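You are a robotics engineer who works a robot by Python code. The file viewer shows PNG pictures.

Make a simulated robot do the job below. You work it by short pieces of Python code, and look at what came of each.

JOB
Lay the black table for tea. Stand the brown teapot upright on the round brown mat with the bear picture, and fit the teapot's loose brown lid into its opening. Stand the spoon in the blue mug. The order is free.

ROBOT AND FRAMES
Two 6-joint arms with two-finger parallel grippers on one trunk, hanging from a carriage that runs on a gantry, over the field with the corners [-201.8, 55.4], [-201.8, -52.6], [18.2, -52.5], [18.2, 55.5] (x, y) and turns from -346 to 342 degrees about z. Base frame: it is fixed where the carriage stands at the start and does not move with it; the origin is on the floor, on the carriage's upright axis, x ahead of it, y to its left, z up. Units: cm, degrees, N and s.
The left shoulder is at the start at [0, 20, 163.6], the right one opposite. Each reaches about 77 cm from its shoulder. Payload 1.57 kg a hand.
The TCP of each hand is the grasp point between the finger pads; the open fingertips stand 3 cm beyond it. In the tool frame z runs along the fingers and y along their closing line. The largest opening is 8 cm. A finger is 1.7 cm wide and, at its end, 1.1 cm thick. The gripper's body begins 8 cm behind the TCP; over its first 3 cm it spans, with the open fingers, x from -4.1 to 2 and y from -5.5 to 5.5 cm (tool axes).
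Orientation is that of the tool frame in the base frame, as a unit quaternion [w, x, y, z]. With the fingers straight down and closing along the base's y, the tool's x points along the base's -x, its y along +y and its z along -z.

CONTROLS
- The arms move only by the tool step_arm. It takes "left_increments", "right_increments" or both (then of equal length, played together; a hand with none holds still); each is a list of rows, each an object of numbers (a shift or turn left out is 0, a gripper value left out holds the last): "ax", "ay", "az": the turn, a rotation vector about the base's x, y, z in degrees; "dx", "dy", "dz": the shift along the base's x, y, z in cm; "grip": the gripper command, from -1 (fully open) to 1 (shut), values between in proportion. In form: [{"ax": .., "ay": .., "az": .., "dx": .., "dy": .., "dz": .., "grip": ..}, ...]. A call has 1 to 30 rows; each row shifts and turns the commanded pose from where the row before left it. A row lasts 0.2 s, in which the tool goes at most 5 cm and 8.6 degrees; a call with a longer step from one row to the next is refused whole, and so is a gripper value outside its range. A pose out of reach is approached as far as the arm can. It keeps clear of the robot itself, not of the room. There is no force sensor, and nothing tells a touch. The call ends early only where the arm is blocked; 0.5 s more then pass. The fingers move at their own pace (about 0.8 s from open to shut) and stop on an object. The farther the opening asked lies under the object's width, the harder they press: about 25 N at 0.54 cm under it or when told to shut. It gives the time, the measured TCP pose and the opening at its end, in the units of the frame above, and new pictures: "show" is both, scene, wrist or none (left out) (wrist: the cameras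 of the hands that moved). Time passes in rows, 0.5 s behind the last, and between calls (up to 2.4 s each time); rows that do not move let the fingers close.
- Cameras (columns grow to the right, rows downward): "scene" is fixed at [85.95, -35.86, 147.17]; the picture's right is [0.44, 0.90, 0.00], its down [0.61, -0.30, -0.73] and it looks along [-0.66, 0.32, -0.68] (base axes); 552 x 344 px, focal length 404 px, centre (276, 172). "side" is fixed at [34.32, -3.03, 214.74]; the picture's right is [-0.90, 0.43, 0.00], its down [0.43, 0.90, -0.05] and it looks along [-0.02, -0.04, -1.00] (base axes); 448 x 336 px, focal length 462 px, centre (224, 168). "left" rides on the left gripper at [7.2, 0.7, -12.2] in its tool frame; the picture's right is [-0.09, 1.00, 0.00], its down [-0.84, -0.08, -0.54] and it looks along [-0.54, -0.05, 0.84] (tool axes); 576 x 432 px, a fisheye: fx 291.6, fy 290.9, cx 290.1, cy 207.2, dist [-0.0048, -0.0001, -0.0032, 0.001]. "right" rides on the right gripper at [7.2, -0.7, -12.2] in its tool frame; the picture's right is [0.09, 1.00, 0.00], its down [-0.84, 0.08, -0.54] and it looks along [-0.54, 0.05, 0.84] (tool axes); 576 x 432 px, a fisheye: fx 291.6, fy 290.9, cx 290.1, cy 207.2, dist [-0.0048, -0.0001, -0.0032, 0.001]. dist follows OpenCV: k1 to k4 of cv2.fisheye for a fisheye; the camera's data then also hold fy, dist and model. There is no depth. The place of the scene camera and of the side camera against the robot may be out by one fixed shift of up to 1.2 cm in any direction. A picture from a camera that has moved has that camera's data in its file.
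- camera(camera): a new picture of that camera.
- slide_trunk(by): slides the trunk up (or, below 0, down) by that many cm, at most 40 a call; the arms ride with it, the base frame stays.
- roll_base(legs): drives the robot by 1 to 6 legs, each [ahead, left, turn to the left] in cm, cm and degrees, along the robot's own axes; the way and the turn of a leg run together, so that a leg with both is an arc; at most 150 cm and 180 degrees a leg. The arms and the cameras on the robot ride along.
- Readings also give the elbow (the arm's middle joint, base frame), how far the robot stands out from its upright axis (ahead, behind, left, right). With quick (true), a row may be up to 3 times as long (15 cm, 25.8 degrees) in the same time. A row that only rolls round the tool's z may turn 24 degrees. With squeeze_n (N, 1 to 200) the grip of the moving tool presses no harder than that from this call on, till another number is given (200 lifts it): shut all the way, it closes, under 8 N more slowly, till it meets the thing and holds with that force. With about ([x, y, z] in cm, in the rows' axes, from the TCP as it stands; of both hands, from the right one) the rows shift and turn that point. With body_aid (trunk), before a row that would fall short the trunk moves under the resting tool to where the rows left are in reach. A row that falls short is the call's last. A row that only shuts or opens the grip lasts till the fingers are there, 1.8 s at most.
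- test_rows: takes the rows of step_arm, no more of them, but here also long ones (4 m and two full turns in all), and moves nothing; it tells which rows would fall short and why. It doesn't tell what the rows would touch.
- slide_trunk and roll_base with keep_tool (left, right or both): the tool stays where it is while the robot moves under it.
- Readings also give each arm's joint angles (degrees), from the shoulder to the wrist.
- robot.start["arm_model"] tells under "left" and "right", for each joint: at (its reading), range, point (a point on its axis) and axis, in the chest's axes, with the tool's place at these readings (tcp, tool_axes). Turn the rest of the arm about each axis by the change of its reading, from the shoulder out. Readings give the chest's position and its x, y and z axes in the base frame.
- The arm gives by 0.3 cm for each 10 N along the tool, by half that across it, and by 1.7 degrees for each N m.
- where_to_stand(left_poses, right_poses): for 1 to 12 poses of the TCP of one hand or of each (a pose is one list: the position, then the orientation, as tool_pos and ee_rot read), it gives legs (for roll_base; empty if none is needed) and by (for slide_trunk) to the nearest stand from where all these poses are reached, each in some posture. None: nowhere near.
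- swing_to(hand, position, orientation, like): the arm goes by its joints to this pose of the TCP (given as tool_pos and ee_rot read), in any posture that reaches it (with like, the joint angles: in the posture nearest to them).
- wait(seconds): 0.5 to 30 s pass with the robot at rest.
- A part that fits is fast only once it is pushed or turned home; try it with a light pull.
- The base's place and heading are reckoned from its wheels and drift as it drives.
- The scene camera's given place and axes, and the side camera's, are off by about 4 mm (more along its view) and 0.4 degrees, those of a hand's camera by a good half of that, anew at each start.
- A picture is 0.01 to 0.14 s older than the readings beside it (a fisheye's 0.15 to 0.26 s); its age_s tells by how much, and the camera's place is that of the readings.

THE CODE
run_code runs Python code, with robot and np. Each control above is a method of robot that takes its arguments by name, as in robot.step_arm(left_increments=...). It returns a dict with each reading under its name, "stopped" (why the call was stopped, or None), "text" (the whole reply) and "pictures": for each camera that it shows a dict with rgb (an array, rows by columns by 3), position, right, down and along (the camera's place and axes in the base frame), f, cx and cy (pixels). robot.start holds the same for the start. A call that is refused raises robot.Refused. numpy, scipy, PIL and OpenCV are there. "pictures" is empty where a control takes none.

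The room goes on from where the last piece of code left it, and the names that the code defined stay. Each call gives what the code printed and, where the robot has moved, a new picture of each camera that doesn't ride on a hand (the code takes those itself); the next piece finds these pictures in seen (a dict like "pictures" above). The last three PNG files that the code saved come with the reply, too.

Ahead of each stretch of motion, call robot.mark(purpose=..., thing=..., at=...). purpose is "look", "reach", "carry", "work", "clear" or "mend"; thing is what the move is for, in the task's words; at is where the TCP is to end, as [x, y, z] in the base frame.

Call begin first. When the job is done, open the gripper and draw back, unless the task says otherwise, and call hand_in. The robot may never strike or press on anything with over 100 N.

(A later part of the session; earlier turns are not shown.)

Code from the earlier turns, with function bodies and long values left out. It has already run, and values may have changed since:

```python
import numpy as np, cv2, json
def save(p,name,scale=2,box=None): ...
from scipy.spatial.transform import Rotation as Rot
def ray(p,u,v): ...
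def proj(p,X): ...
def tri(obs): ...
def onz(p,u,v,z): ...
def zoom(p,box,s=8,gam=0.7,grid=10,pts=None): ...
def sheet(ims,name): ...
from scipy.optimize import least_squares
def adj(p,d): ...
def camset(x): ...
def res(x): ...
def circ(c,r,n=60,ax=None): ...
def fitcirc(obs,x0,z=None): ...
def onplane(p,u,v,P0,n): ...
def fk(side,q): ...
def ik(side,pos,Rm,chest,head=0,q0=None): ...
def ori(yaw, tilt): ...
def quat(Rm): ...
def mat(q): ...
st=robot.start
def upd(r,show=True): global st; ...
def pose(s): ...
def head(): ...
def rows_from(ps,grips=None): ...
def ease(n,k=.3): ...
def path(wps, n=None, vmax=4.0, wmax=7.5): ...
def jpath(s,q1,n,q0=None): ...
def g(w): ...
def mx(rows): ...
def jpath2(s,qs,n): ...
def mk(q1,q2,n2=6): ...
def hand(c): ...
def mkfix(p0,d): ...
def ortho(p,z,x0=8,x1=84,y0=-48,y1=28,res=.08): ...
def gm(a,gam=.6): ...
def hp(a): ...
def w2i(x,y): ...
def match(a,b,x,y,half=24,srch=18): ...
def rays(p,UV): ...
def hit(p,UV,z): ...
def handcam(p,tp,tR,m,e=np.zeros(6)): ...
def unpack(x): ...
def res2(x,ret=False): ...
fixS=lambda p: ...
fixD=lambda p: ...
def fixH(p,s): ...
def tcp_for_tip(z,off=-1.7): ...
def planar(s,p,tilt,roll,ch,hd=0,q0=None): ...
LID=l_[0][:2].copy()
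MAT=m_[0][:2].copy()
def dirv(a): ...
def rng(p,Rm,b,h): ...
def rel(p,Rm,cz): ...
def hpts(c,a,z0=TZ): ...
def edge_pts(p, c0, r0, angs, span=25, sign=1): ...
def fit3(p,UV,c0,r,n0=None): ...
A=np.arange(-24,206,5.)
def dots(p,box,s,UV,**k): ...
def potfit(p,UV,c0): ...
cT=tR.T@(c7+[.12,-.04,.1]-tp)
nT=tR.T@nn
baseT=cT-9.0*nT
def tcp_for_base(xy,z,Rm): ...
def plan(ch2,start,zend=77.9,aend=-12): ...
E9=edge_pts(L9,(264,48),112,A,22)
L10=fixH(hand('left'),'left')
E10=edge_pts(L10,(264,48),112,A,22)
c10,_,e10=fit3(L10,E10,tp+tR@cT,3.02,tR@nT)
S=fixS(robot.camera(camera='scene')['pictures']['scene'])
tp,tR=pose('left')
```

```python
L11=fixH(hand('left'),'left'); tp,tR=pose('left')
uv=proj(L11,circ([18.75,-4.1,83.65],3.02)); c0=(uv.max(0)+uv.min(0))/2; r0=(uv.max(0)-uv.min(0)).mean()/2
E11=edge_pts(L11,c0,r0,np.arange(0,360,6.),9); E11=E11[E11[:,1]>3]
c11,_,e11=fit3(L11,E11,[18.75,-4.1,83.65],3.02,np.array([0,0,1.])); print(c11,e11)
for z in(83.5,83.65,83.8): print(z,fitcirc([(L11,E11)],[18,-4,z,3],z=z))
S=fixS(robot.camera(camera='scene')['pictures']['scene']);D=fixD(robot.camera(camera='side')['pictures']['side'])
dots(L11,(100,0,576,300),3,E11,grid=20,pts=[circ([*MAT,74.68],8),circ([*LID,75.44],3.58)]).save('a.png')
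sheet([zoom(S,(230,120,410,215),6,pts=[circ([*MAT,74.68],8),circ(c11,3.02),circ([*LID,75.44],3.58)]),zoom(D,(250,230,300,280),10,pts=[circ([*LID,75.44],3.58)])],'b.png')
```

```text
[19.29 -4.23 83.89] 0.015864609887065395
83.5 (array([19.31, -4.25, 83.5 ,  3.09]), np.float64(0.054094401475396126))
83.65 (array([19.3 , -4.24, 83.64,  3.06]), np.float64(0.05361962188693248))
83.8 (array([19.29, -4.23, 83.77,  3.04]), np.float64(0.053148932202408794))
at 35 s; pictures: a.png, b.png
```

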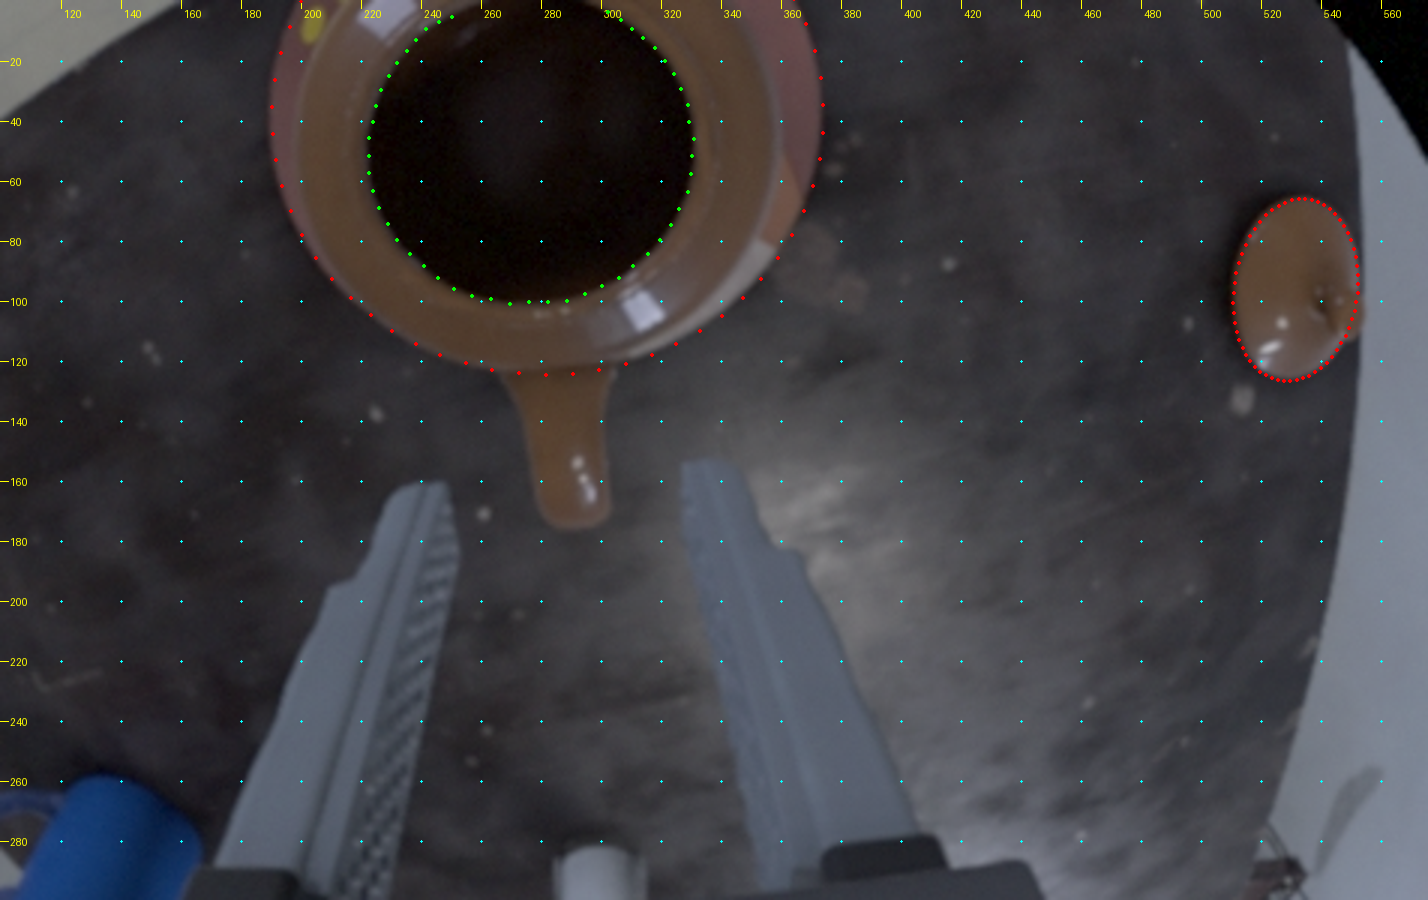

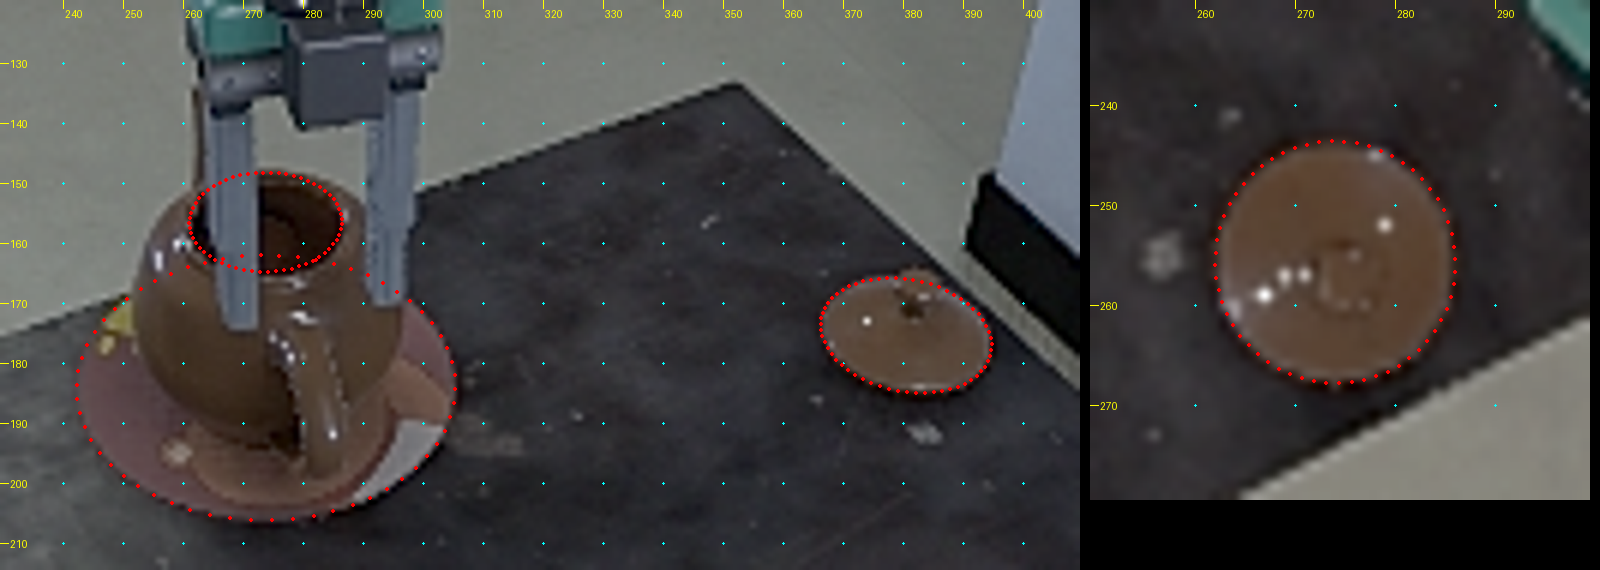

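```python
OPEN=np.array([19.3,-4.24,83.7]); ch=np.array(st['chest position']);hd=head()
KN=np.array([*LID,78.1]); LT=18
Rl=planar('left',KN,LT,0,ch,hd); gl=KN-2.15*Rl[:,2]; pre=gl+[0,0,3.6]; print(gl,ik('left',gl,Rl,ch,hd,[20,-20,0,60,0,-30,0]))
wps=[pose('left'),(np.array([27.6,3.5,89.3]),ori(-13,9)),(np.array([28.6,15,87.5]),ori(-16,15)),(pre,Rl)]
ps=path(wps,n=11); q=st['left_joint angles']
for p,r in ps:
    q,e_=ik('left',p,r,ch,hd,q); print(p,q[[0,1,3,4,5,6]],round(e_,2))
rl=rows_from(ps,np.linspace(g(4.4),g(3.8),12)[1:]); t=robot.test_rows(left_increments=rl+[{'dz':-3.6}])['text'];print(mx(rl),t)
```

```text
[28.47 21.5  80.14] (array([ 18.63, -11.51,   0.  ,  38.86,   0.15,  -9.35,  -0.21]), np.float64(9.700570968163141e-12))
[25.9  -5.64 88.51] [-39.57  21.53  33.03  -1.92 -53.48  64.08] 0.0
[26.03 -5.09 88.61] [-39.4   19.39  36.88  -2.43 -55.    64.11] 0.09
[26.39 -3.45 88.87] [-38.84  15.52  41.78  -4.02 -55.    64.27] 0.89
[26.94 -0.71 89.16] [-37.55   6.69  53.67  -6.3  -55.    63.67] 1.66
[27.53  2.91 89.3 ] [-35.28  -2.96  65.88  -8.58 -55.    61.79] 1.73
[27.97  6.57 89.14] [-32.3   -9.86  73.42 -10.27 -55.    58.84] 1.14
[28.36 10.28 88.59] [-28.43 -14.83  77.81 -11.64 -55.    54.8 ] 0.04
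[28.58 13.87 87.79] [-21.64 -19.51  78.25 -12.65 -48.43  48.6 ] 0.0
[28.6  17.23 86.62] [-11.26 -22.57  75.59 -12.57 -39.72  38.92] 0.0
[28.55 19.64 85.13] [  2.13 -22.85  69.89  -9.43 -30.88  23.94] 0.0
[28.49 21.04 84.1 ] [ 13.93 -22.08  65.14  -3.32 -25.34   7.42] 0.0
[28.47 21.5  83.74] [ 18.63 -21.66  63.35   0.06 -23.69  -0.12] 0.0
(np.float64(3.765910979239076), np.float64(2.6581944640728574)) left hand would fall short: row 2, 3, 4, 5, 6, 12 (row 2: joint 5 at its end (1 is at the shoulder); short by 1.8 cm and 1.0 degrees; another posture of the arm reaches the last pose; with body_aid the robot looks for a place from which the rows are in reach)
at 35 s; pictures: scene, side
```

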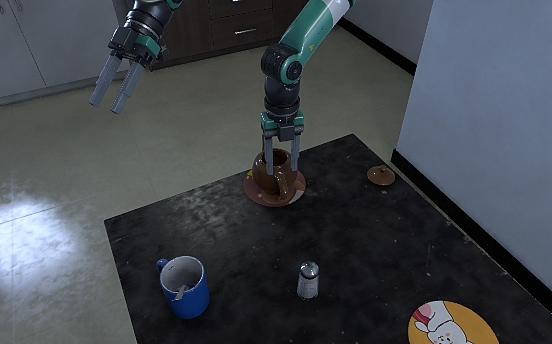

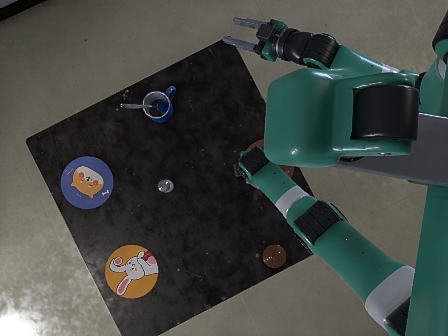

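```python
wps=[pose('left')]+[(np.array(p),planar('left',p,t_,r_,ch,hd)) for p,t_,r_ in [([27.6,2.5,88.2],11,-54),([28.6,14,86.8],16,-30)]]+[(pre,Rl)]
ps=path(wps,n=11); q=st['left_joint angles']
for p,r in ps:
    q,e_=ik('left',p,r,ch,hd,q); print(p,q[[0,1,3,4,5,6]],round(e_,2))
rl=rows_from(ps,np.linspace(g(4.4),g(3.8),12)[1:]); t=robot.test_rows(left_increments=rl+[{'dz':-.9}]*4)['text'];print(mx(rl),t)
```

```text
[25.9  -5.64 88.51] [-39.57  21.53  33.03  -1.92 -53.48  64.08] 0.0
[25.95 -5.62 88.51] [-39.71  20.84  34.25  -2.33 -53.59  54.95] 0.0
[26.1  -5.39 88.5 ] [-39.76  18.21  38.73  -3.06 -54.04  30.09] 0.0
[26.39 -4.46 88.47] [-38.76  13.18  46.61  -3.01 -54.54  -3.28] 0.0
[26.83 -2.34 88.4 ] [-36.06   6.42  55.87  -1.86 -54.51 -33.01] 0.0
[27.3   0.54 88.29] [-32.23  -0.33  63.66  -0.62 -53.49 -49.18] 0.0
[27.86  4.6  88.04] [-26.45  -8.05  70.59   0.16 -50.49 -52.54] 0.0
[28.54 12.33 87.11] [-12.27 -18.81  75.33  -0.08 -41.11 -34.46] 0.0
[28.59 17.23 85.93] [  2.32 -22.57  72.83   0.73 -33.28 -21.46] 0.0
[28.55 20.   84.8 ] [ 13.89 -22.8   68.31   2.11 -27.85 -13.57] 0.0
[28.49 21.2  84.02] [ 18.14 -22.05  64.7    1.16 -24.71  -4.7 ] 0.0
[28.47 21.5  83.74] [ 18.63 -21.66  63.35   0.06 -23.69  -0.12] 0.0
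(np.float64(7.814867573278156), np.float64(32.30284784325942)) every row is in reach
at 35 s; pictures: scene, side
```

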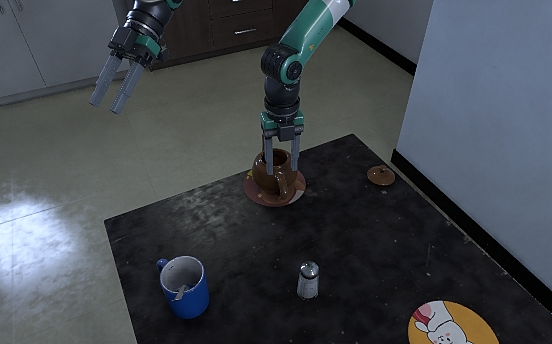

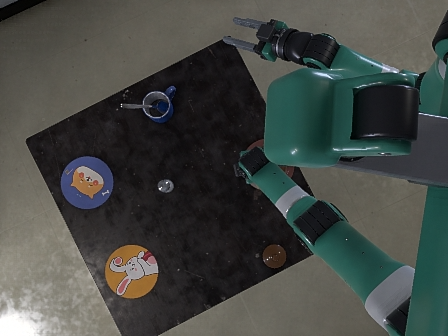

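```python
wps=[pose('left')]+[(np.array(p),planar('left',p,t_,r_,ch,hd)) for p,t_,r_ in [([27.6,2.5,88.2],11,52),([28.6,14,86.8],16,28)]]+[(pre,Rl)]
ps=path(wps,n=11); q=st['left_joint angles']
for p,r in ps:
    q,e_=ik('left',p,r,ch,hd,q); print(p,q[[0,1,3,4,5,6]],round(e_,2))
rl=rows_from(ps,np.linspace(g(4.4),g(3.8),12)[1:]); t=robot.test_rows(left_increments=rl+[{'dz':-.9}]*4)['text'];print(mx(rl),t)
if t.startswith('every') and mx(rl)[0]<5 and mx(rl)[1]<8:
    robot.mark(purpose='reach',thing="teapot's loose brown lid",at=[float(v) for v in gl])
    upd(robot.step_arm(left_increments=rl))
```

```text
[25.9  -5.64 88.51] [-39.57  21.53  33.03  -1.92 -53.48  64.08] 0.0
[26.04 -5.1  88.51] [-38.99  18.44  38.45  -1.76 -54.94  63.33] 0.0
[26.44 -3.5  88.48] [-37.12  11.86  48.    -1.29 -55.    61.08] 0.27
[27.05 -0.81 88.38] [-33.65   2.97  60.19  -0.42 -54.76  56.88] 0.0
[27.63  2.76 88.19] [-29.11  -4.75  67.97  -0.04 -52.14  51.68] 0.0
[28.07  6.37 87.9 ] [-24.46 -10.65  72.5   -0.74 -49.49  46.71] 0.0
[28.43  9.99 87.47] [-18.3  -15.8   74.89  -1.21 -45.13  39.97] 0.0
[28.6  13.54 86.89] [ -9.45 -19.99  75.21  -0.31 -39.45  29.75] 0.0
[28.59 16.97 85.91] [  1.89 -22.29  72.66   1.23 -33.5   16.59] 0.0
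[28.55 19.51 84.78] [ 10.5  -22.38  68.25   0.47 -28.55   8.03] 0.0
[28.49 21.01 84.01] [ 16.37 -21.9   64.69  -0.02 -24.99   2.29] 0.0
[28.47 21.5  83.74] [ 18.63 -21.66  63.35   0.06 -23.69  -0.12] 0.0
(np.float64(3.666926077611323), np.float64(3.7905997635690603)) left hand would fall short: row 2 (row 2: joint 5 at its end (1 is at the shoulder); short by 0.9 cm and 1.0 degrees; another posture of the arm reaches the last pose; with body_aid the robot looks for a place from which the rows are in reach)
at 35 s; pictures: scene, side
```

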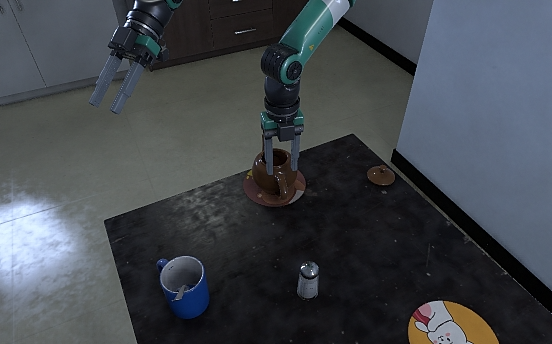

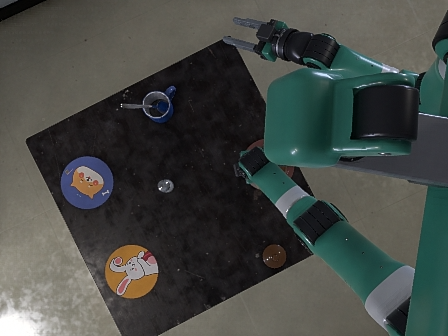

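```python
L12=fixH(hand('left'),'left'); tp,tR=pose('left')
S=fixS(robot.camera(camera='scene')['pictures']['scene'])
sheet([zoom(L12,(200,30,380,220),5,pts=[circ([*LID,75.44],3.58),circ(KN,.9,20)]),zoom(S,(350,130,410,195),10,pts=[circ([*LID,75.44],3.58),circ(KN,.9,20)])],'a.png')
```

```text
at 35 s; pictures: a.png
```

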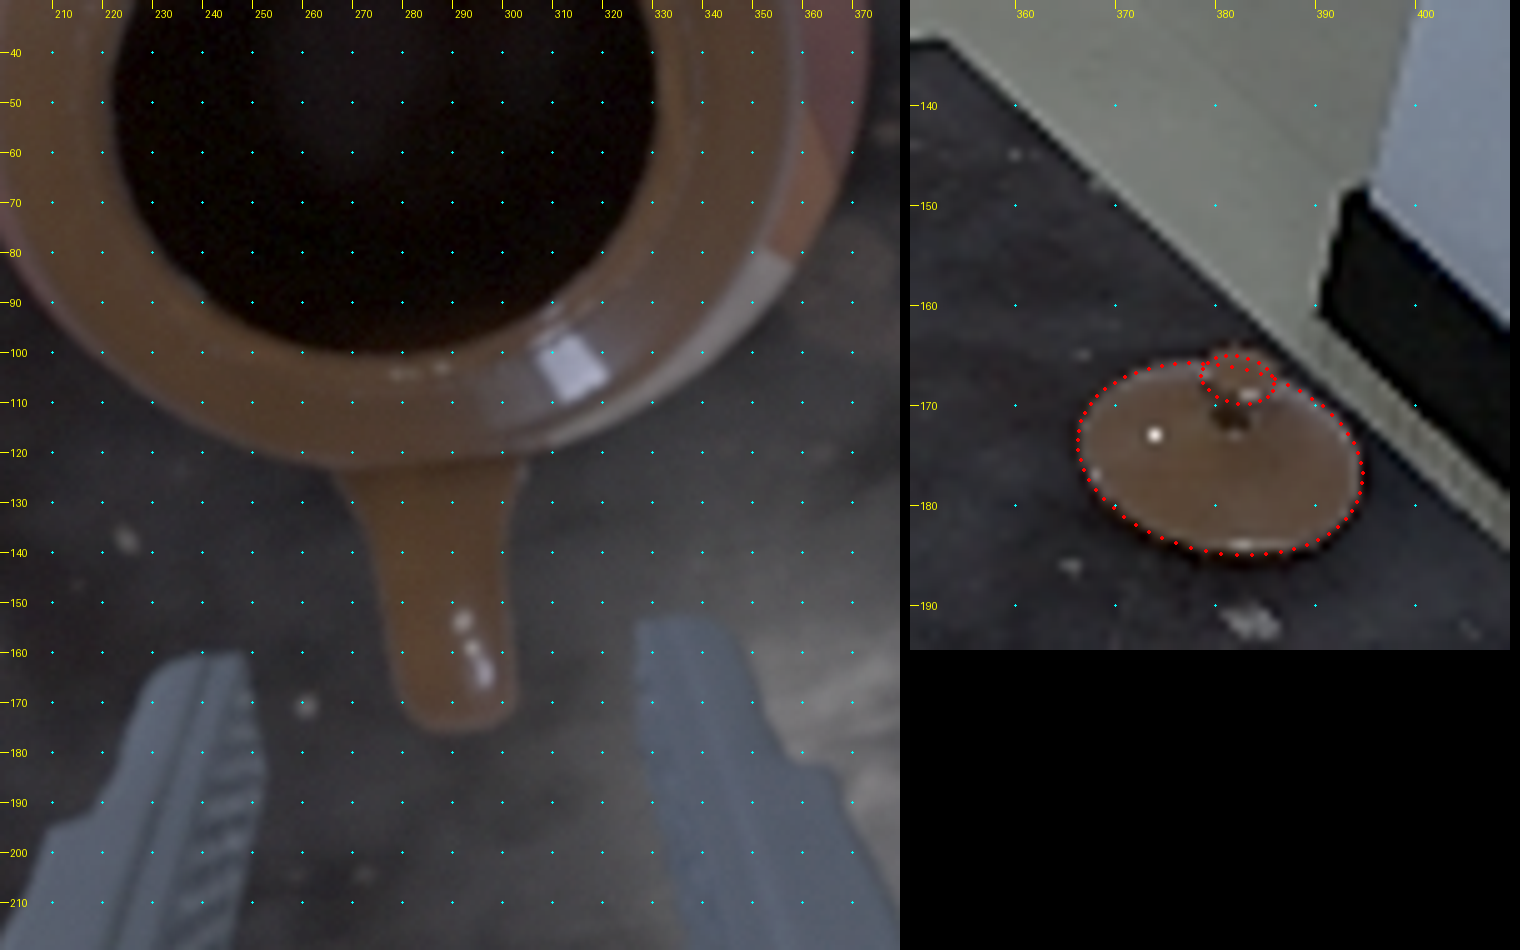

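```python
wps=[pose('left')]+[(np.array(p),planar('left',p,t_,r_,ch,hd)) for p,t_,r_ in [([26.7,-3,88.2],7,60),([27.7,3,87.9],13,50),([28.6,14,86.6],17,28)]]+[(pre,Rl)]
ps=path(wps,n=11)
rl=rows_from(ps,np.linspace(g(4.4),g(3.8),12)[1:]); t=robot.test_rows(left_increments=rl+[{'dz':-.9}]*4)['text'];print(mx(rl),t)
if t.startswith('every') and mx(rl)[0]<5 and mx(rl)[1]<8:
    robot.mark(purpose='reach',thing="teapot's loose brown lid",at=[float(v) for v in gl])
    upd(robot.step_arm(left_increments=rl))
```

```text
(np.float64(3.766452280337981), np.float64(4.474781738323613)) every row is in reach
t 38.4 stopped None
left [28.44, 21.56, 83.99] [0.157, 0.147, 0.976, -0.022] w 3.89 [18.3, -21.9, 0.0, 63.7, -0.3, -23.7, 0.1]
right [14.97, -35.04, 107.39] [0.42, 0.394, 0.79, -0.21] w 3.98 [16.9, -20.3, 0.0, 106.4, -1.5, -30.0, 1.8]
chest [5.44, 8.63, 154.3] base [5.62, 8.94, -35.2]
at 38 s; pictures: scene, side
```

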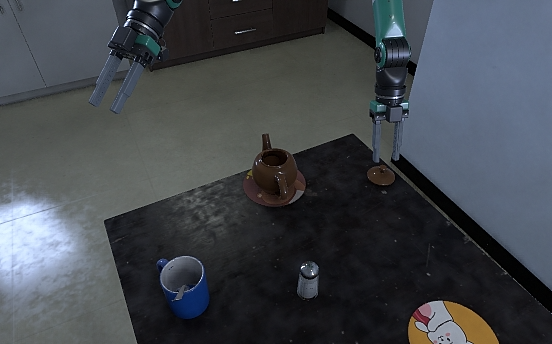

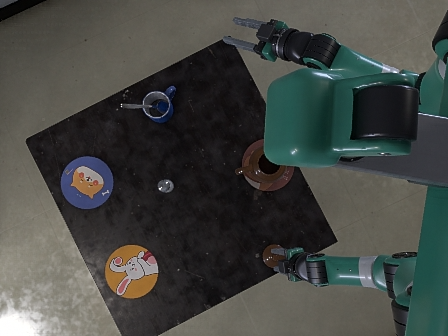

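```python
L12=fixH(hand('left'),'left'); tp,tR=pose('left')
S=fixS(robot.camera(camera='scene')['pictures']['scene']); Sopen=S
sheet([zoom(L12,(200,20,380,210),5,pts=[circ([*LID,75.44],3.58),circ(KN,.9,20)]),zoom(S,(235,125,315,210),10,pts=[circ(OPEN,3.05)])],'a.png')
```

```text
at 38 s; pictures: a.png
```

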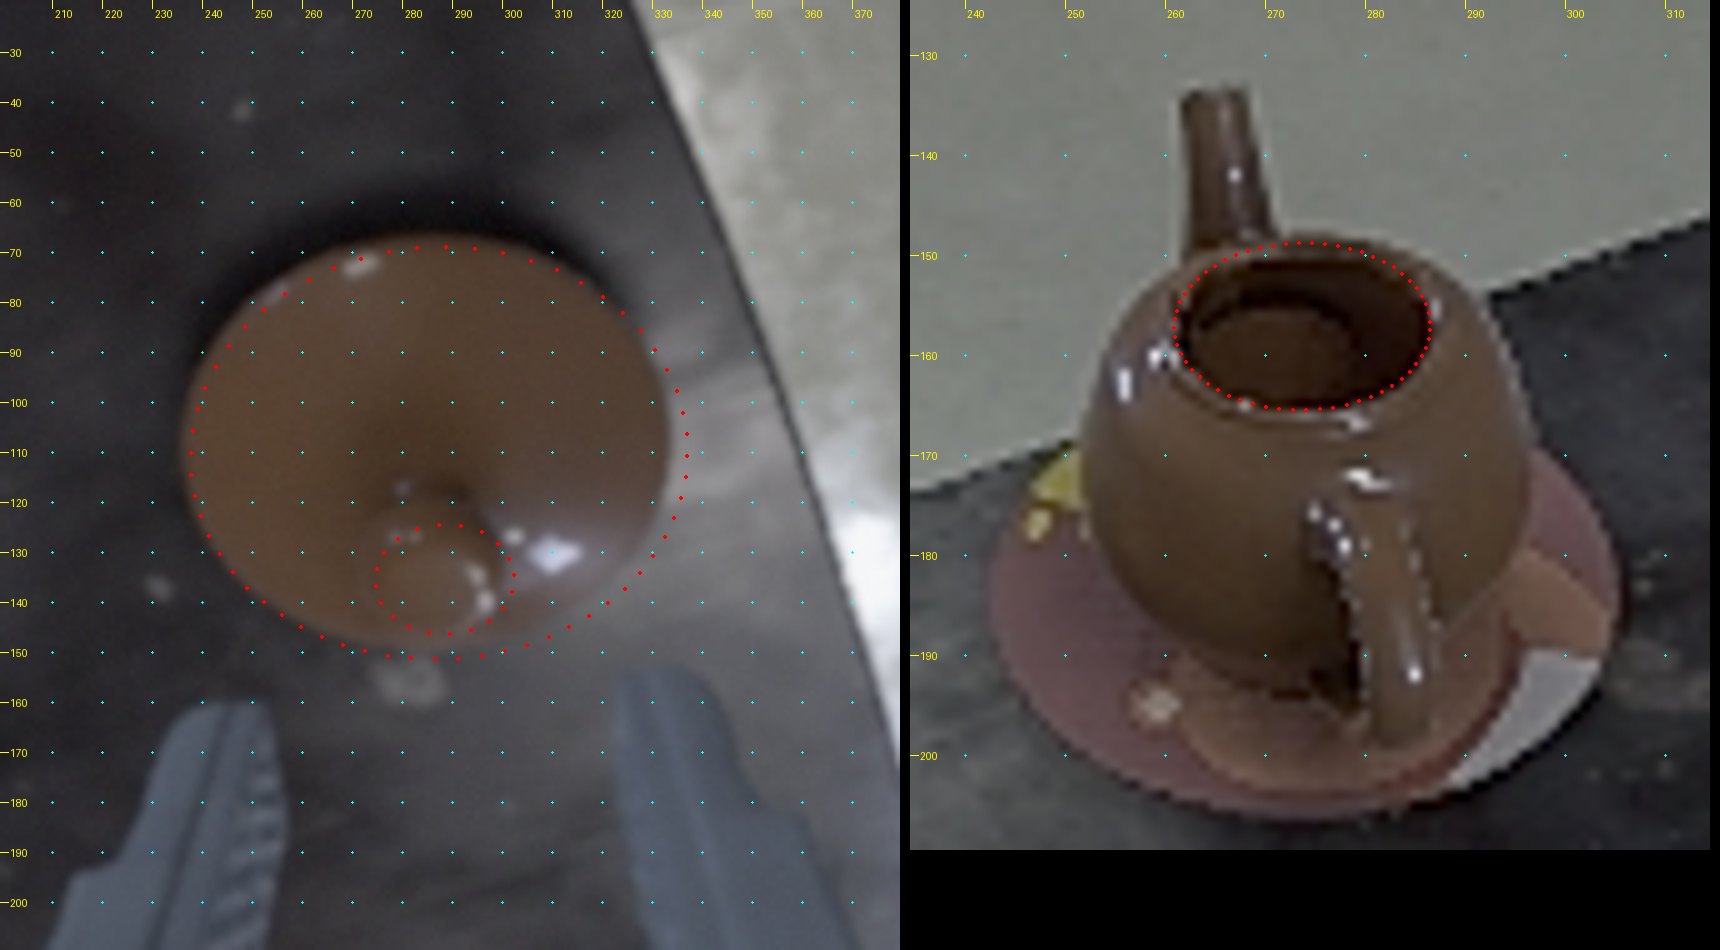

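```python
lf=fitcirc([(L12,[(286,65.8),(235.5,109),(333.7,106),(250,79.5),(320,78.5),(252,139.5),(285,149.5),(318,138.5)])],[29,21,75,3.5],z=75.44);print(lf)
tp,tR=pose('left')
KN=np.r_[lf[0][:2],78.1]+0.12*tR[:,1]; gl=KN-2.15*Rl[:,2]; print(KN,gl)
rl=rows_from(path([pose('left'),(gl,Rl)],n=4)); t=robot.test_rows(left_increments=rl)['text'];print(mx(rl),t)
if t.startswith('every'): upd(robot.step_arm(left_increments=rl))
```

```text
(array([28.85, 21.22, 74.98,  3.55]), np.float64(0.059784975524479034))
[28.89 21.34 78.1 ] [28.25 21.53 80.15]
(np.float64(1.35872753161223), np.float64(0.19301779231744162)) every row is in reach
t 39.8 stopped None
left [28.16, 21.52, 80.01] [0.157, 0.143, 0.977, -0.021] w 3.89 [16.3, -10.9, 0.0, 36.6, -6.6, -7.5, 8.6]
right [14.97, -35.04, 107.4] [0.42, 0.394, 0.79, -0.21] w 3.98 [16.9, -20.3, 0.0, 106.4, -1.5, -30.0, 1.8]
chest [5.44, 8.64, 154.3] base [5.62, 8.94, -35.2]
at 40 s; pictures: scene, side
```

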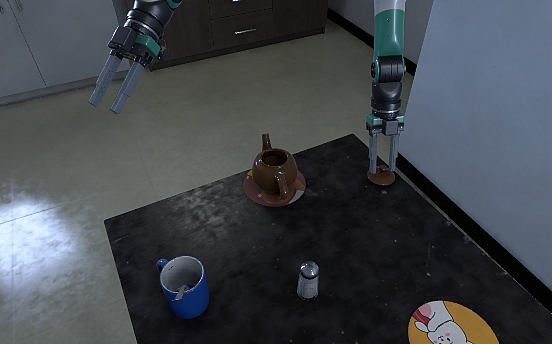

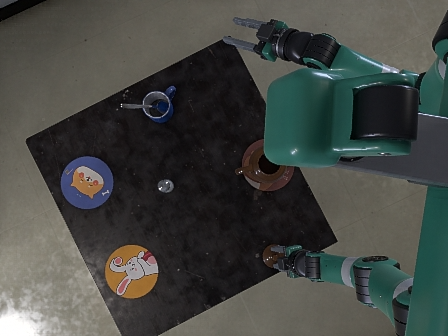

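```python
L13=fixH(hand('left'),'left'); tp,tR=pose('left')
S=fixS(robot.camera(camera='scene')['pictures']['scene'])
feet=np.array([tp+tR@[a,b_,3] for a in(-.85,.85) for b_ in(-1.95,1.95)])
sheet([zoom(L13,(200,70,380,240),5,pts=[circ([*KN[:2],75.44],3.58),circ(KN,.9,20),feet]),zoom(S,(350,140,410,195),12,pts=[feet])],'a.png')
```

```text
at 40 s; pictures: a.png
```

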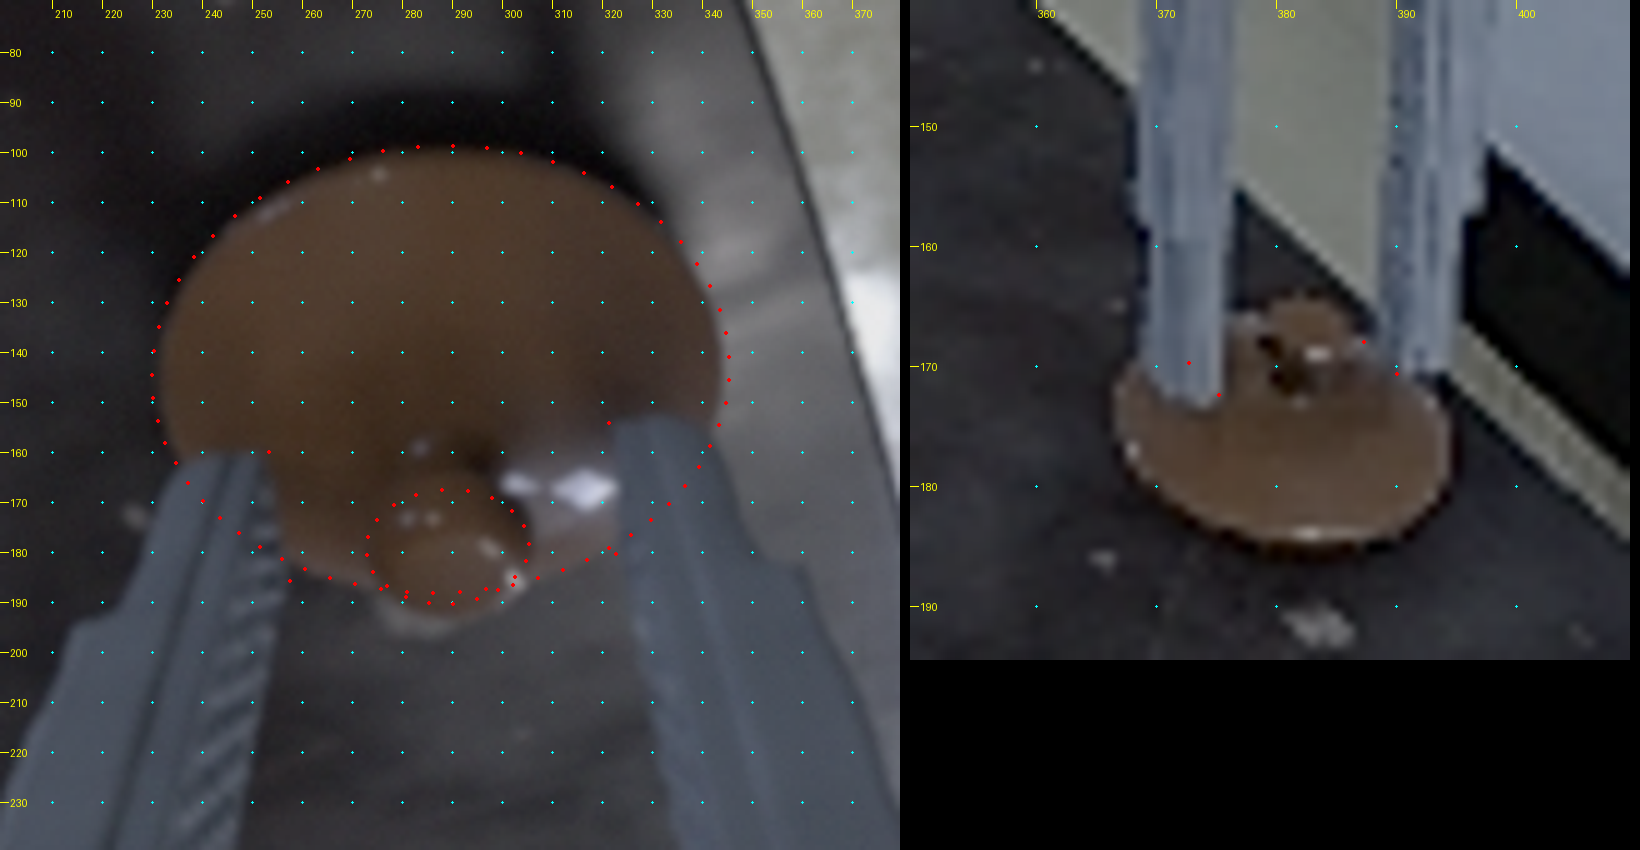

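```python
upd(robot.step_arm(left_increments=[{'grip':1}],squeeze_n=16))
```

```text
t 41.2 stopped None
left [28.16, 21.51, 80.01] [0.157, 0.14, 0.977, -0.022] w 1.87 [16.1, -10.9, 0.0, 36.6, -7.4, -7.6, 9.9]
right [14.97, -35.04, 107.4] [0.42, 0.394, 0.79, -0.21] w 3.98 [16.9, -20.3, 0.0, 106.4, -1.5, -30.0, 1.8]
chest [5.44, 8.63, 154.3] base [5.62, 8.93, -35.2]
at 41 s; pictures: scene, side
```

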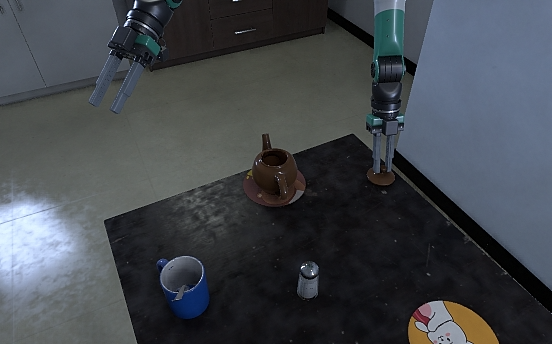

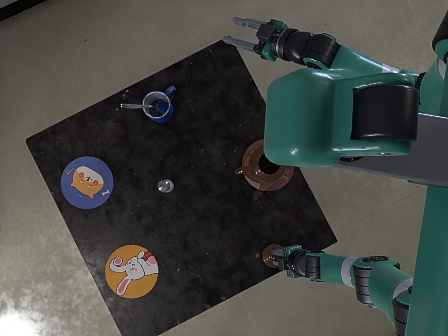

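```python
L14=fixH(hand('left'),'left'); tp,tR=pose('left'); Tlid=(tp.copy(),tR.copy())
def brown_edges(p,c,r,angs,span=7):
    a=np.asarray(p['rgb']).astype(np.float32); I=cv2.GaussianBlur(a[...,0]-a[...,2],(0,0),.8); out=[]
    c2=proj(p,c)[0]
    for X in (np.array(c)+r*np.array([dirv(t) for t in angs])):
        uv=proj(p,X)[0]; d=(uv-c2)/np.linalg.norm(uv-c2); rs=np.arange(-span,span,.25)
        u=uv[0]+rs*d[0];v=uv[1]+rs*d[1]
        val=cv2.remap(I,u.astype(np.float32)[None],v.astype(np.float32)[None],cv2.INTER_LINEAR)[0]
        k=np.argmin(cv2.GaussianBlur(np.gradient(val)[None],(0,0),3)[0]); out.append((u[k],v[k]))
    return np.array(out)
yawl=np.degrees(np.arctan2(tR[1,2],tR[0,2]))
E14=brown_edges(L14,[*KN[:2],75.44],3.55,yawl+180+np.arange(-110,111,8.))
lf=fitcirc([(L14,E14)],[29,21,75,3.5],z=75.44); print(lf)
lidT=tR.T@(np.r_[lf[0][:2],75.44]-tp); upT=tR.T@[0,0,1]; print(lidT,upT)
dots(L14,(200,70,380,240),5,E14).save('a.png')
ch=np.array(st['chest position']);hd=head()
tl=np.degrees(np.arccos(-tR[2,2]))
def lidpose(xy,z,a):
    Rm=Rot.from_euler('z',a-yawl,degrees=True).as_matrix()@tR
    return np.r_[xy,z]-Rm@lidT,Rm
sh=ch+20*dirv(hd+90); az_=lambda xy:np.degrees(np.arctan2(xy[1]-sh[1],xy[0]-sh[0]))
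wps=[pose('left'),lidpose(lf[0][:2],78.5,yawl),lidpose([28.8,16.5],85.5,az_([28.8,16.5])),lidpose([24.5,5],87.6,az_([24.5,5])),lidpose(OPEN[:2],86.7,az_(OPEN))]
ps=path(wps,n=16); q=st['left_joint angles']
for p,r in ps:
    q,e_=ik('left',p,r,ch,hd,q); print(p,q[[0,1,3,4,5,6]],round(e_,2),p+r@lidT,round(np.degrees(np.arccos((r@upT)[2])),1))
rl=rows_from(ps); print(mx(rl),robot.test_rows(left_increments=rl+[{'dz':-1}]*3)['text'])
```

```text
(array([ 28.93,  21.22, 158.18,   3.5 ]), np.float64(0.17703585894529983))
[ 0.65 -0.07  4.6 ] [-0.31  0.   -0.95]
[28.16 21.51 80.01] [ 16.97 -11.41  37.63  -4.73  -8.01   6.51] 0.0 [28.93 21.22 75.44] 0.0
[28.16 21.51 80.61] [ 16.96 -13.81  43.3   -3.37 -11.26   5.14] 0.0 [28.93 21.22 76.04] 0.0
[28.16 21.51 81.82] [ 16.96 -17.6   52.33  -2.32 -16.5    4.05] 0.0 [28.93 21.22 77.25] 0.0
[28.16 21.48 83.57] [ 16.85 -21.77  62.51  -1.72 -22.51   3.41] 0.0 [28.93 21.19 79.  ] 0.0
[28.16 20.8  85.87] [ 13.86 -25.82  73.35  -1.22 -29.3    2.71] 0.0 [28.91 20.47 81.3 ] 0.0
[28.17 19.05 88.48] [  7.1  -28.78  83.54  -0.42 -36.52   0.93] 0.0 [28.87 18.62 83.91] 0.0
[28.17 16.98 90.09] [  0.41 -29.24  88.86   0.48 -41.37  -1.49] 0.0 [28.8  16.45 85.52] 0.0
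[27.92 15.01 90.82] [ -6.2  -28.49  90.77   0.67 -44.03  -2.06] 0.0 [28.47 14.41 86.25] 0.0
[27.26 12.86 91.41] [-13.82 -27.41  92.03   0.46 -46.38  -1.5 ] 0.0 [27.73 12.18 86.84] 0.0
[26.32 10.51 91.84] [-21.6  -25.71  92.48   0.17 -48.51  -0.67] 0.0 [26.71  9.79 87.27] 0.0
[25.22  7.99 92.1 ] [-28.72 -23.22  91.87   0.06 -50.4   -0.34] 0.0 [25.51  7.22 87.53] 0.0
[24.06  5.29 92.17] [-34.7  -19.82  89.96   0.22 -51.88  -0.83] 0.0 [24.27  4.49 87.6 ] 0.0
[22.66  2.45 92.02] [-40.4  -15.7   86.62   0.17 -52.67  -0.68] 0.0 [22.79  1.64 87.45] 0.0
[21.31  0.04 91.77] [-44.79 -11.77  82.75   0.07 -52.72  -0.37] 0.0 [21.39 -0.78 87.2 ] 0.0
code58:25: RuntimeWarning: invalid value encountered in arccos
  q,e_=ik('left',p,r,ch,hd,q); print(p,q[[0,1,3,4,5,6]],round(e_,2),p+r@lidT,round(np.degrees(np.arccos((r@upT)[2])),1))
[20.27 -1.77 91.53] [-47.67  -8.57  79.2    0.05 -52.38  -0.32] 0.0 [20.3  -2.59 86.96] nan
[19.62 -2.88 91.36] [-49.25  -6.48  76.71   0.08 -51.98  -0.41] 0.0 [19.63 -3.7  86.79] 0.0
[19.3  -3.42 91.27] [-49.97  -5.44  75.42   0.11 -51.73  -0.49] 0.0 [19.3  -4.24 86.7 ] 0.0
(np.float64(3.166429415514165), np.float64(8.495307064816139)) every row is in reach
at 41 s; pictures: scene, side, a.png
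```

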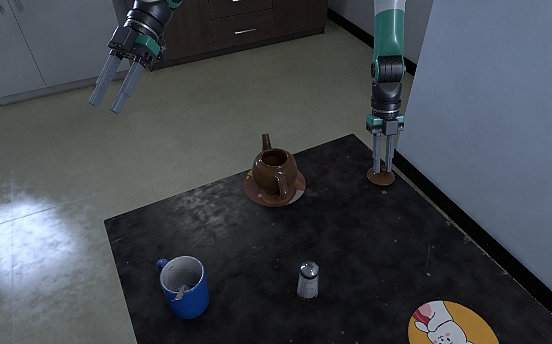

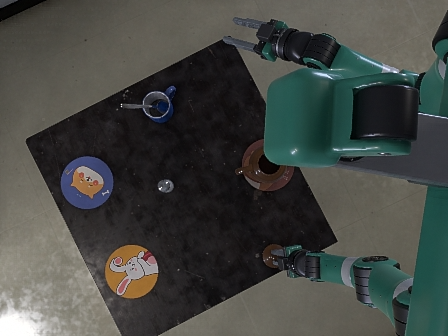

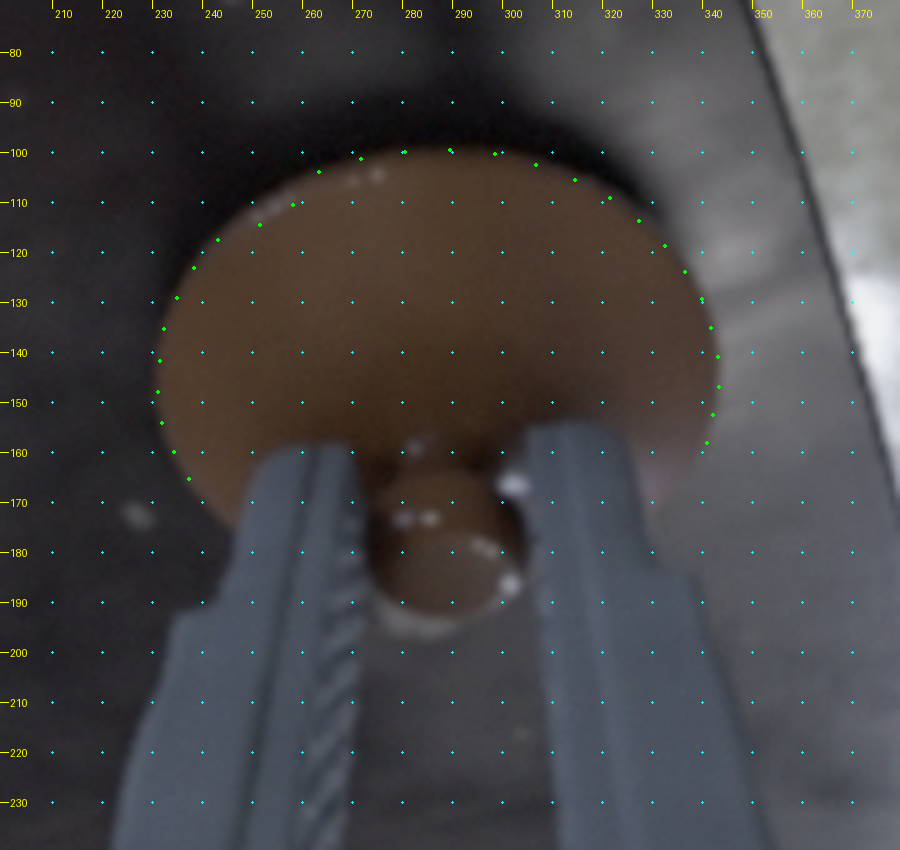

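```python
rl=rows_from(path(wps,n=18)); t=robot.test_rows(left_increments=rl)['text'];print(mx(rl),t)
if t.startswith('every'):
    robot.mark(purpose='carry',thing="teapot's loose brown lid",at=[float(v) for v in lidpose(OPEN[:2],83.85,az_(OPEN))[0]])
    upd(robot.step_arm(left_increments=rl))
```

```text
(np.float64(2.833652468539611), np.float64(8.02410939153326)) every row is in reach
t 45.2 stopped None
left [19.46, -3.34, 91.29] [0.116, 0.671, 0.724, -0.105] w 1.87 [-50.2, -5.1, 0.0, 75.0, -0.2, -51.8, -0.1]
right [14.96, -35.04, 107.4] [0.42, 0.394, 0.79, -0.21] w 3.98 [16.8, -20.3, 0.0, 106.4, -1.6, -30.0, 1.9]
chest [5.43, 8.63, 154.3] base [5.62, 8.93, -35.2]
at 45 s; pictures: scene, side
```

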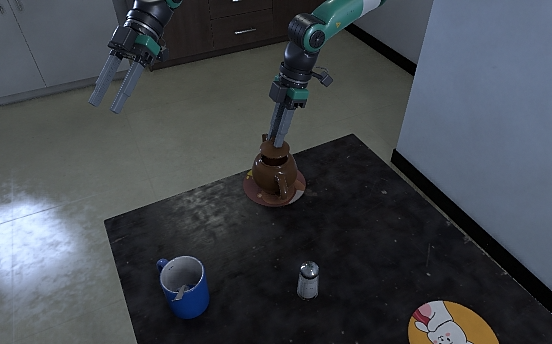

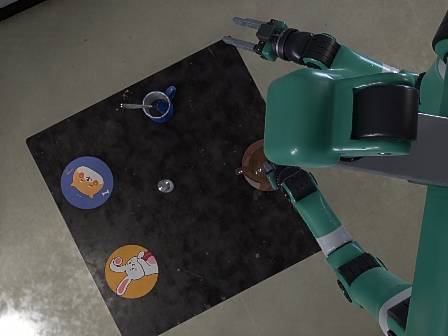

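```python
L15=fixH(hand('left'),'left'); tp,tR=pose('left')
S=fixS(robot.camera(camera='scene')['pictures']['scene'])
lc=tp+tR@lidT; print(lc,tR@upT)
sheet([zoom(L15,(190,40,390,220),5,gam=.55,pts=[circ(lc,3.52),circ(OPEN,3.05)]),zoom(S,(240,115,310,195),11,pts=[circ(lc,3.55),circ(OPEN,3.05)])],'a.png')
zoom(L15,(190,40,390,220),5,gam=.5).save('b.png')
```

```text
[19.47 -4.14 86.72] [-0. -0.  1.]
at 45 s; pictures: a.png, b.png
```

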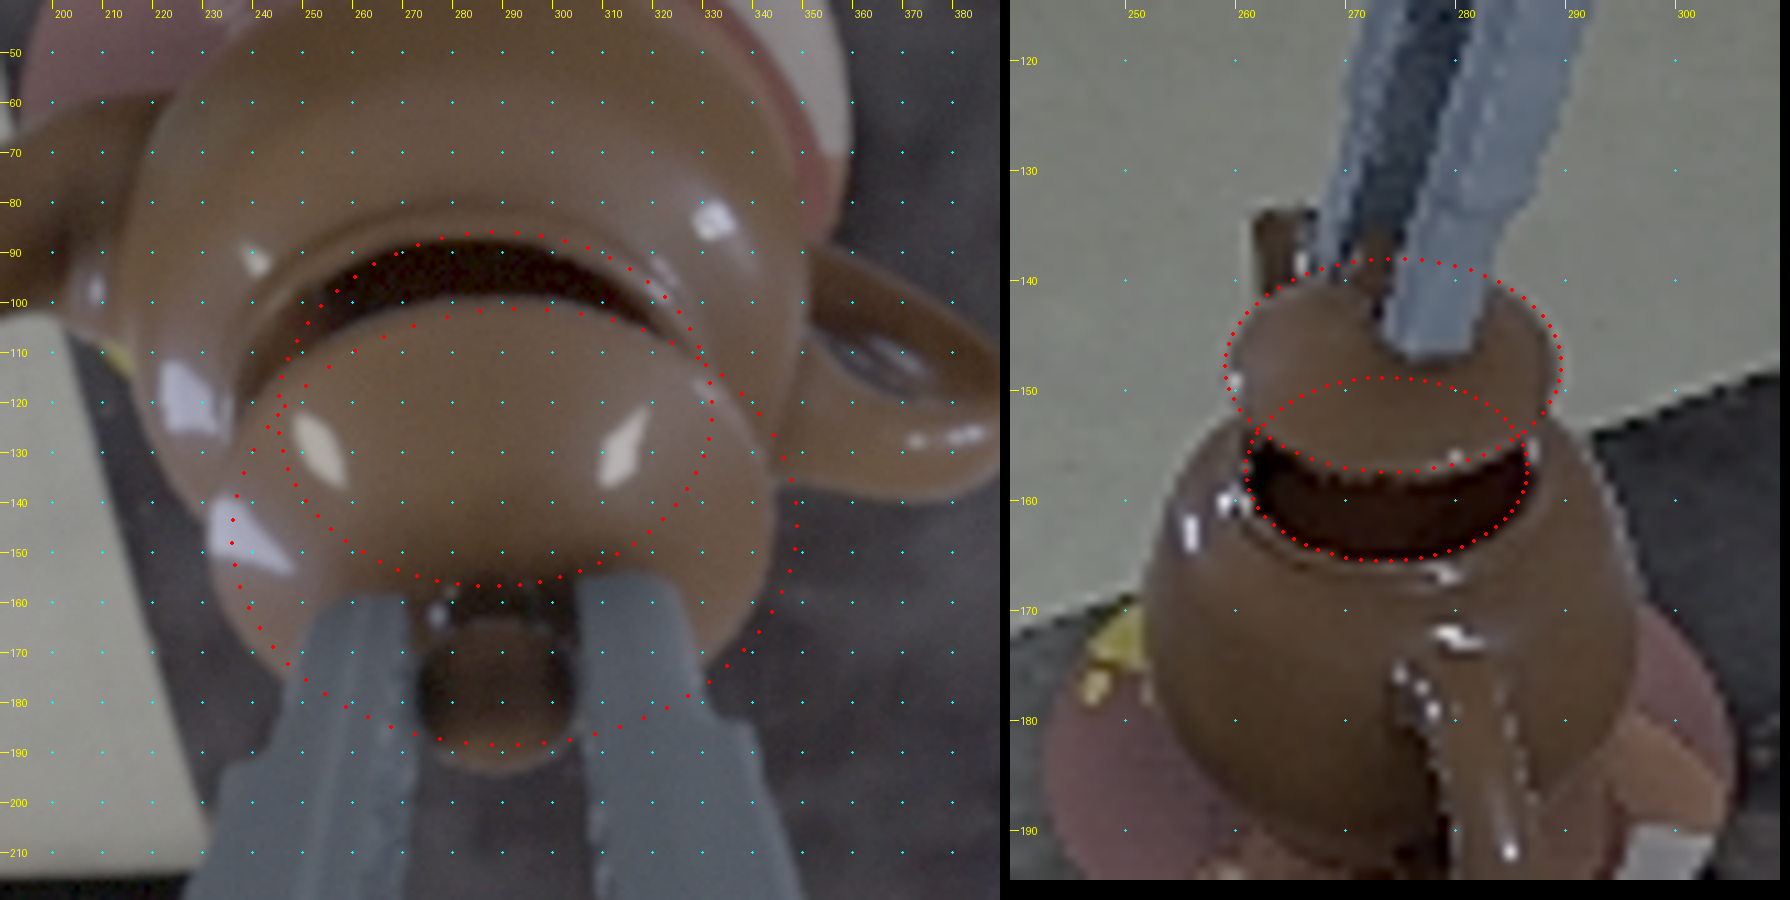

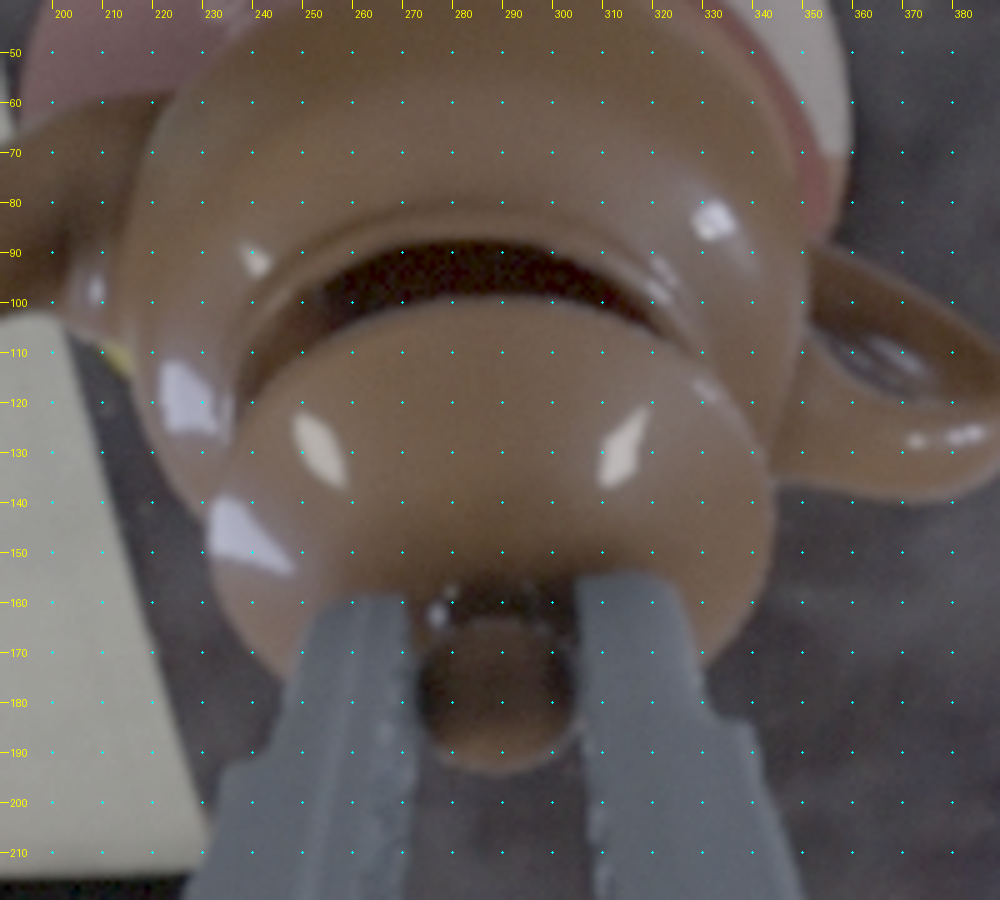

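```python
oe=[(282,87.2),(270,88.7),(260,92.7),(250,99.5),(242,108.5),(238,116),(295,88.3),(305,91.7),(313,96.5),(320,103)]
le=[(288,98.7),(270,101.3),(256,107),(245,114.5),(236,126),(231.3,146),(235,163),(243,173.5),(305,100.7),(320,107),(332,118),(341,133),(344.3,145),(340,162),(332,171)]
def fitxy(p,UV,z,r):
    X=hit(p,np.array(UV,float),z)[:,:2]; s=least_squares(lambda c:np.linalg.norm(X-c,axis=1)-r,X.mean(0)*0+OPEN[:2]); return s.x,np.abs(s.fun).max().round(2)
print('lid',fitcirc([(L15,le)],[19,-4,86,3.5],z=lc[2]))
for z in(83.55,83.7,83.85): print('open',z,fitcirc([(L15,oe)],[19,-4,83,3],z=z),fitxy(L15,oe,z,3.05))
# scene view, same picture for both
print('scene lid',fitcirc([(S,[(259.2,148),(289.6,148),(274,157.8),(265,155.5),(284,155.2),(263,142.5),(286,142)])],[19,-4,86,3.5],z=lc[2]))
print('scene open',fitcirc([(Sopen,[(261.2,157),(286.6,157),(274,165.3),(274,149.3),(265,163),(283,163)])],[19,-4,83,3],z=83.7))
im=dots(L15,(190,40,390,220),5,oe+le,gam=.5); im.save('a.png')
```

```text
lid (array([19.14, -4.05, 86.  ,  3.55]), np.float64(0.10003699184662063))
open 83.55 (array([18.88, -4.61, 83.  ,  3.26]), np.float64(0.03111783473321017)) (array([18.85, -4.36]), np.float64(0.12))
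open 83.7 (array([ 18.89,  -4.5 , 168.29,   3.23]), np.float64(0.030846152169645702)) (array([18.85, -4.29]), np.float64(0.11))
open 83.85 (array([18.89, -4.4 , 82.83,  3.2 ]), np.float64(0.030574568274148728)) (array([18.86, -4.22]), np.float64(0.09))
scene lid (array([19.65, -4.2 , 86.  ,  3.47]), np.float64(0.08095637128505606))
scene open (array([ 19.38,  -4.23, 168.29,   2.97]), np.float64(0.06323534483154081))
at 45 s; pictures: a.png
```

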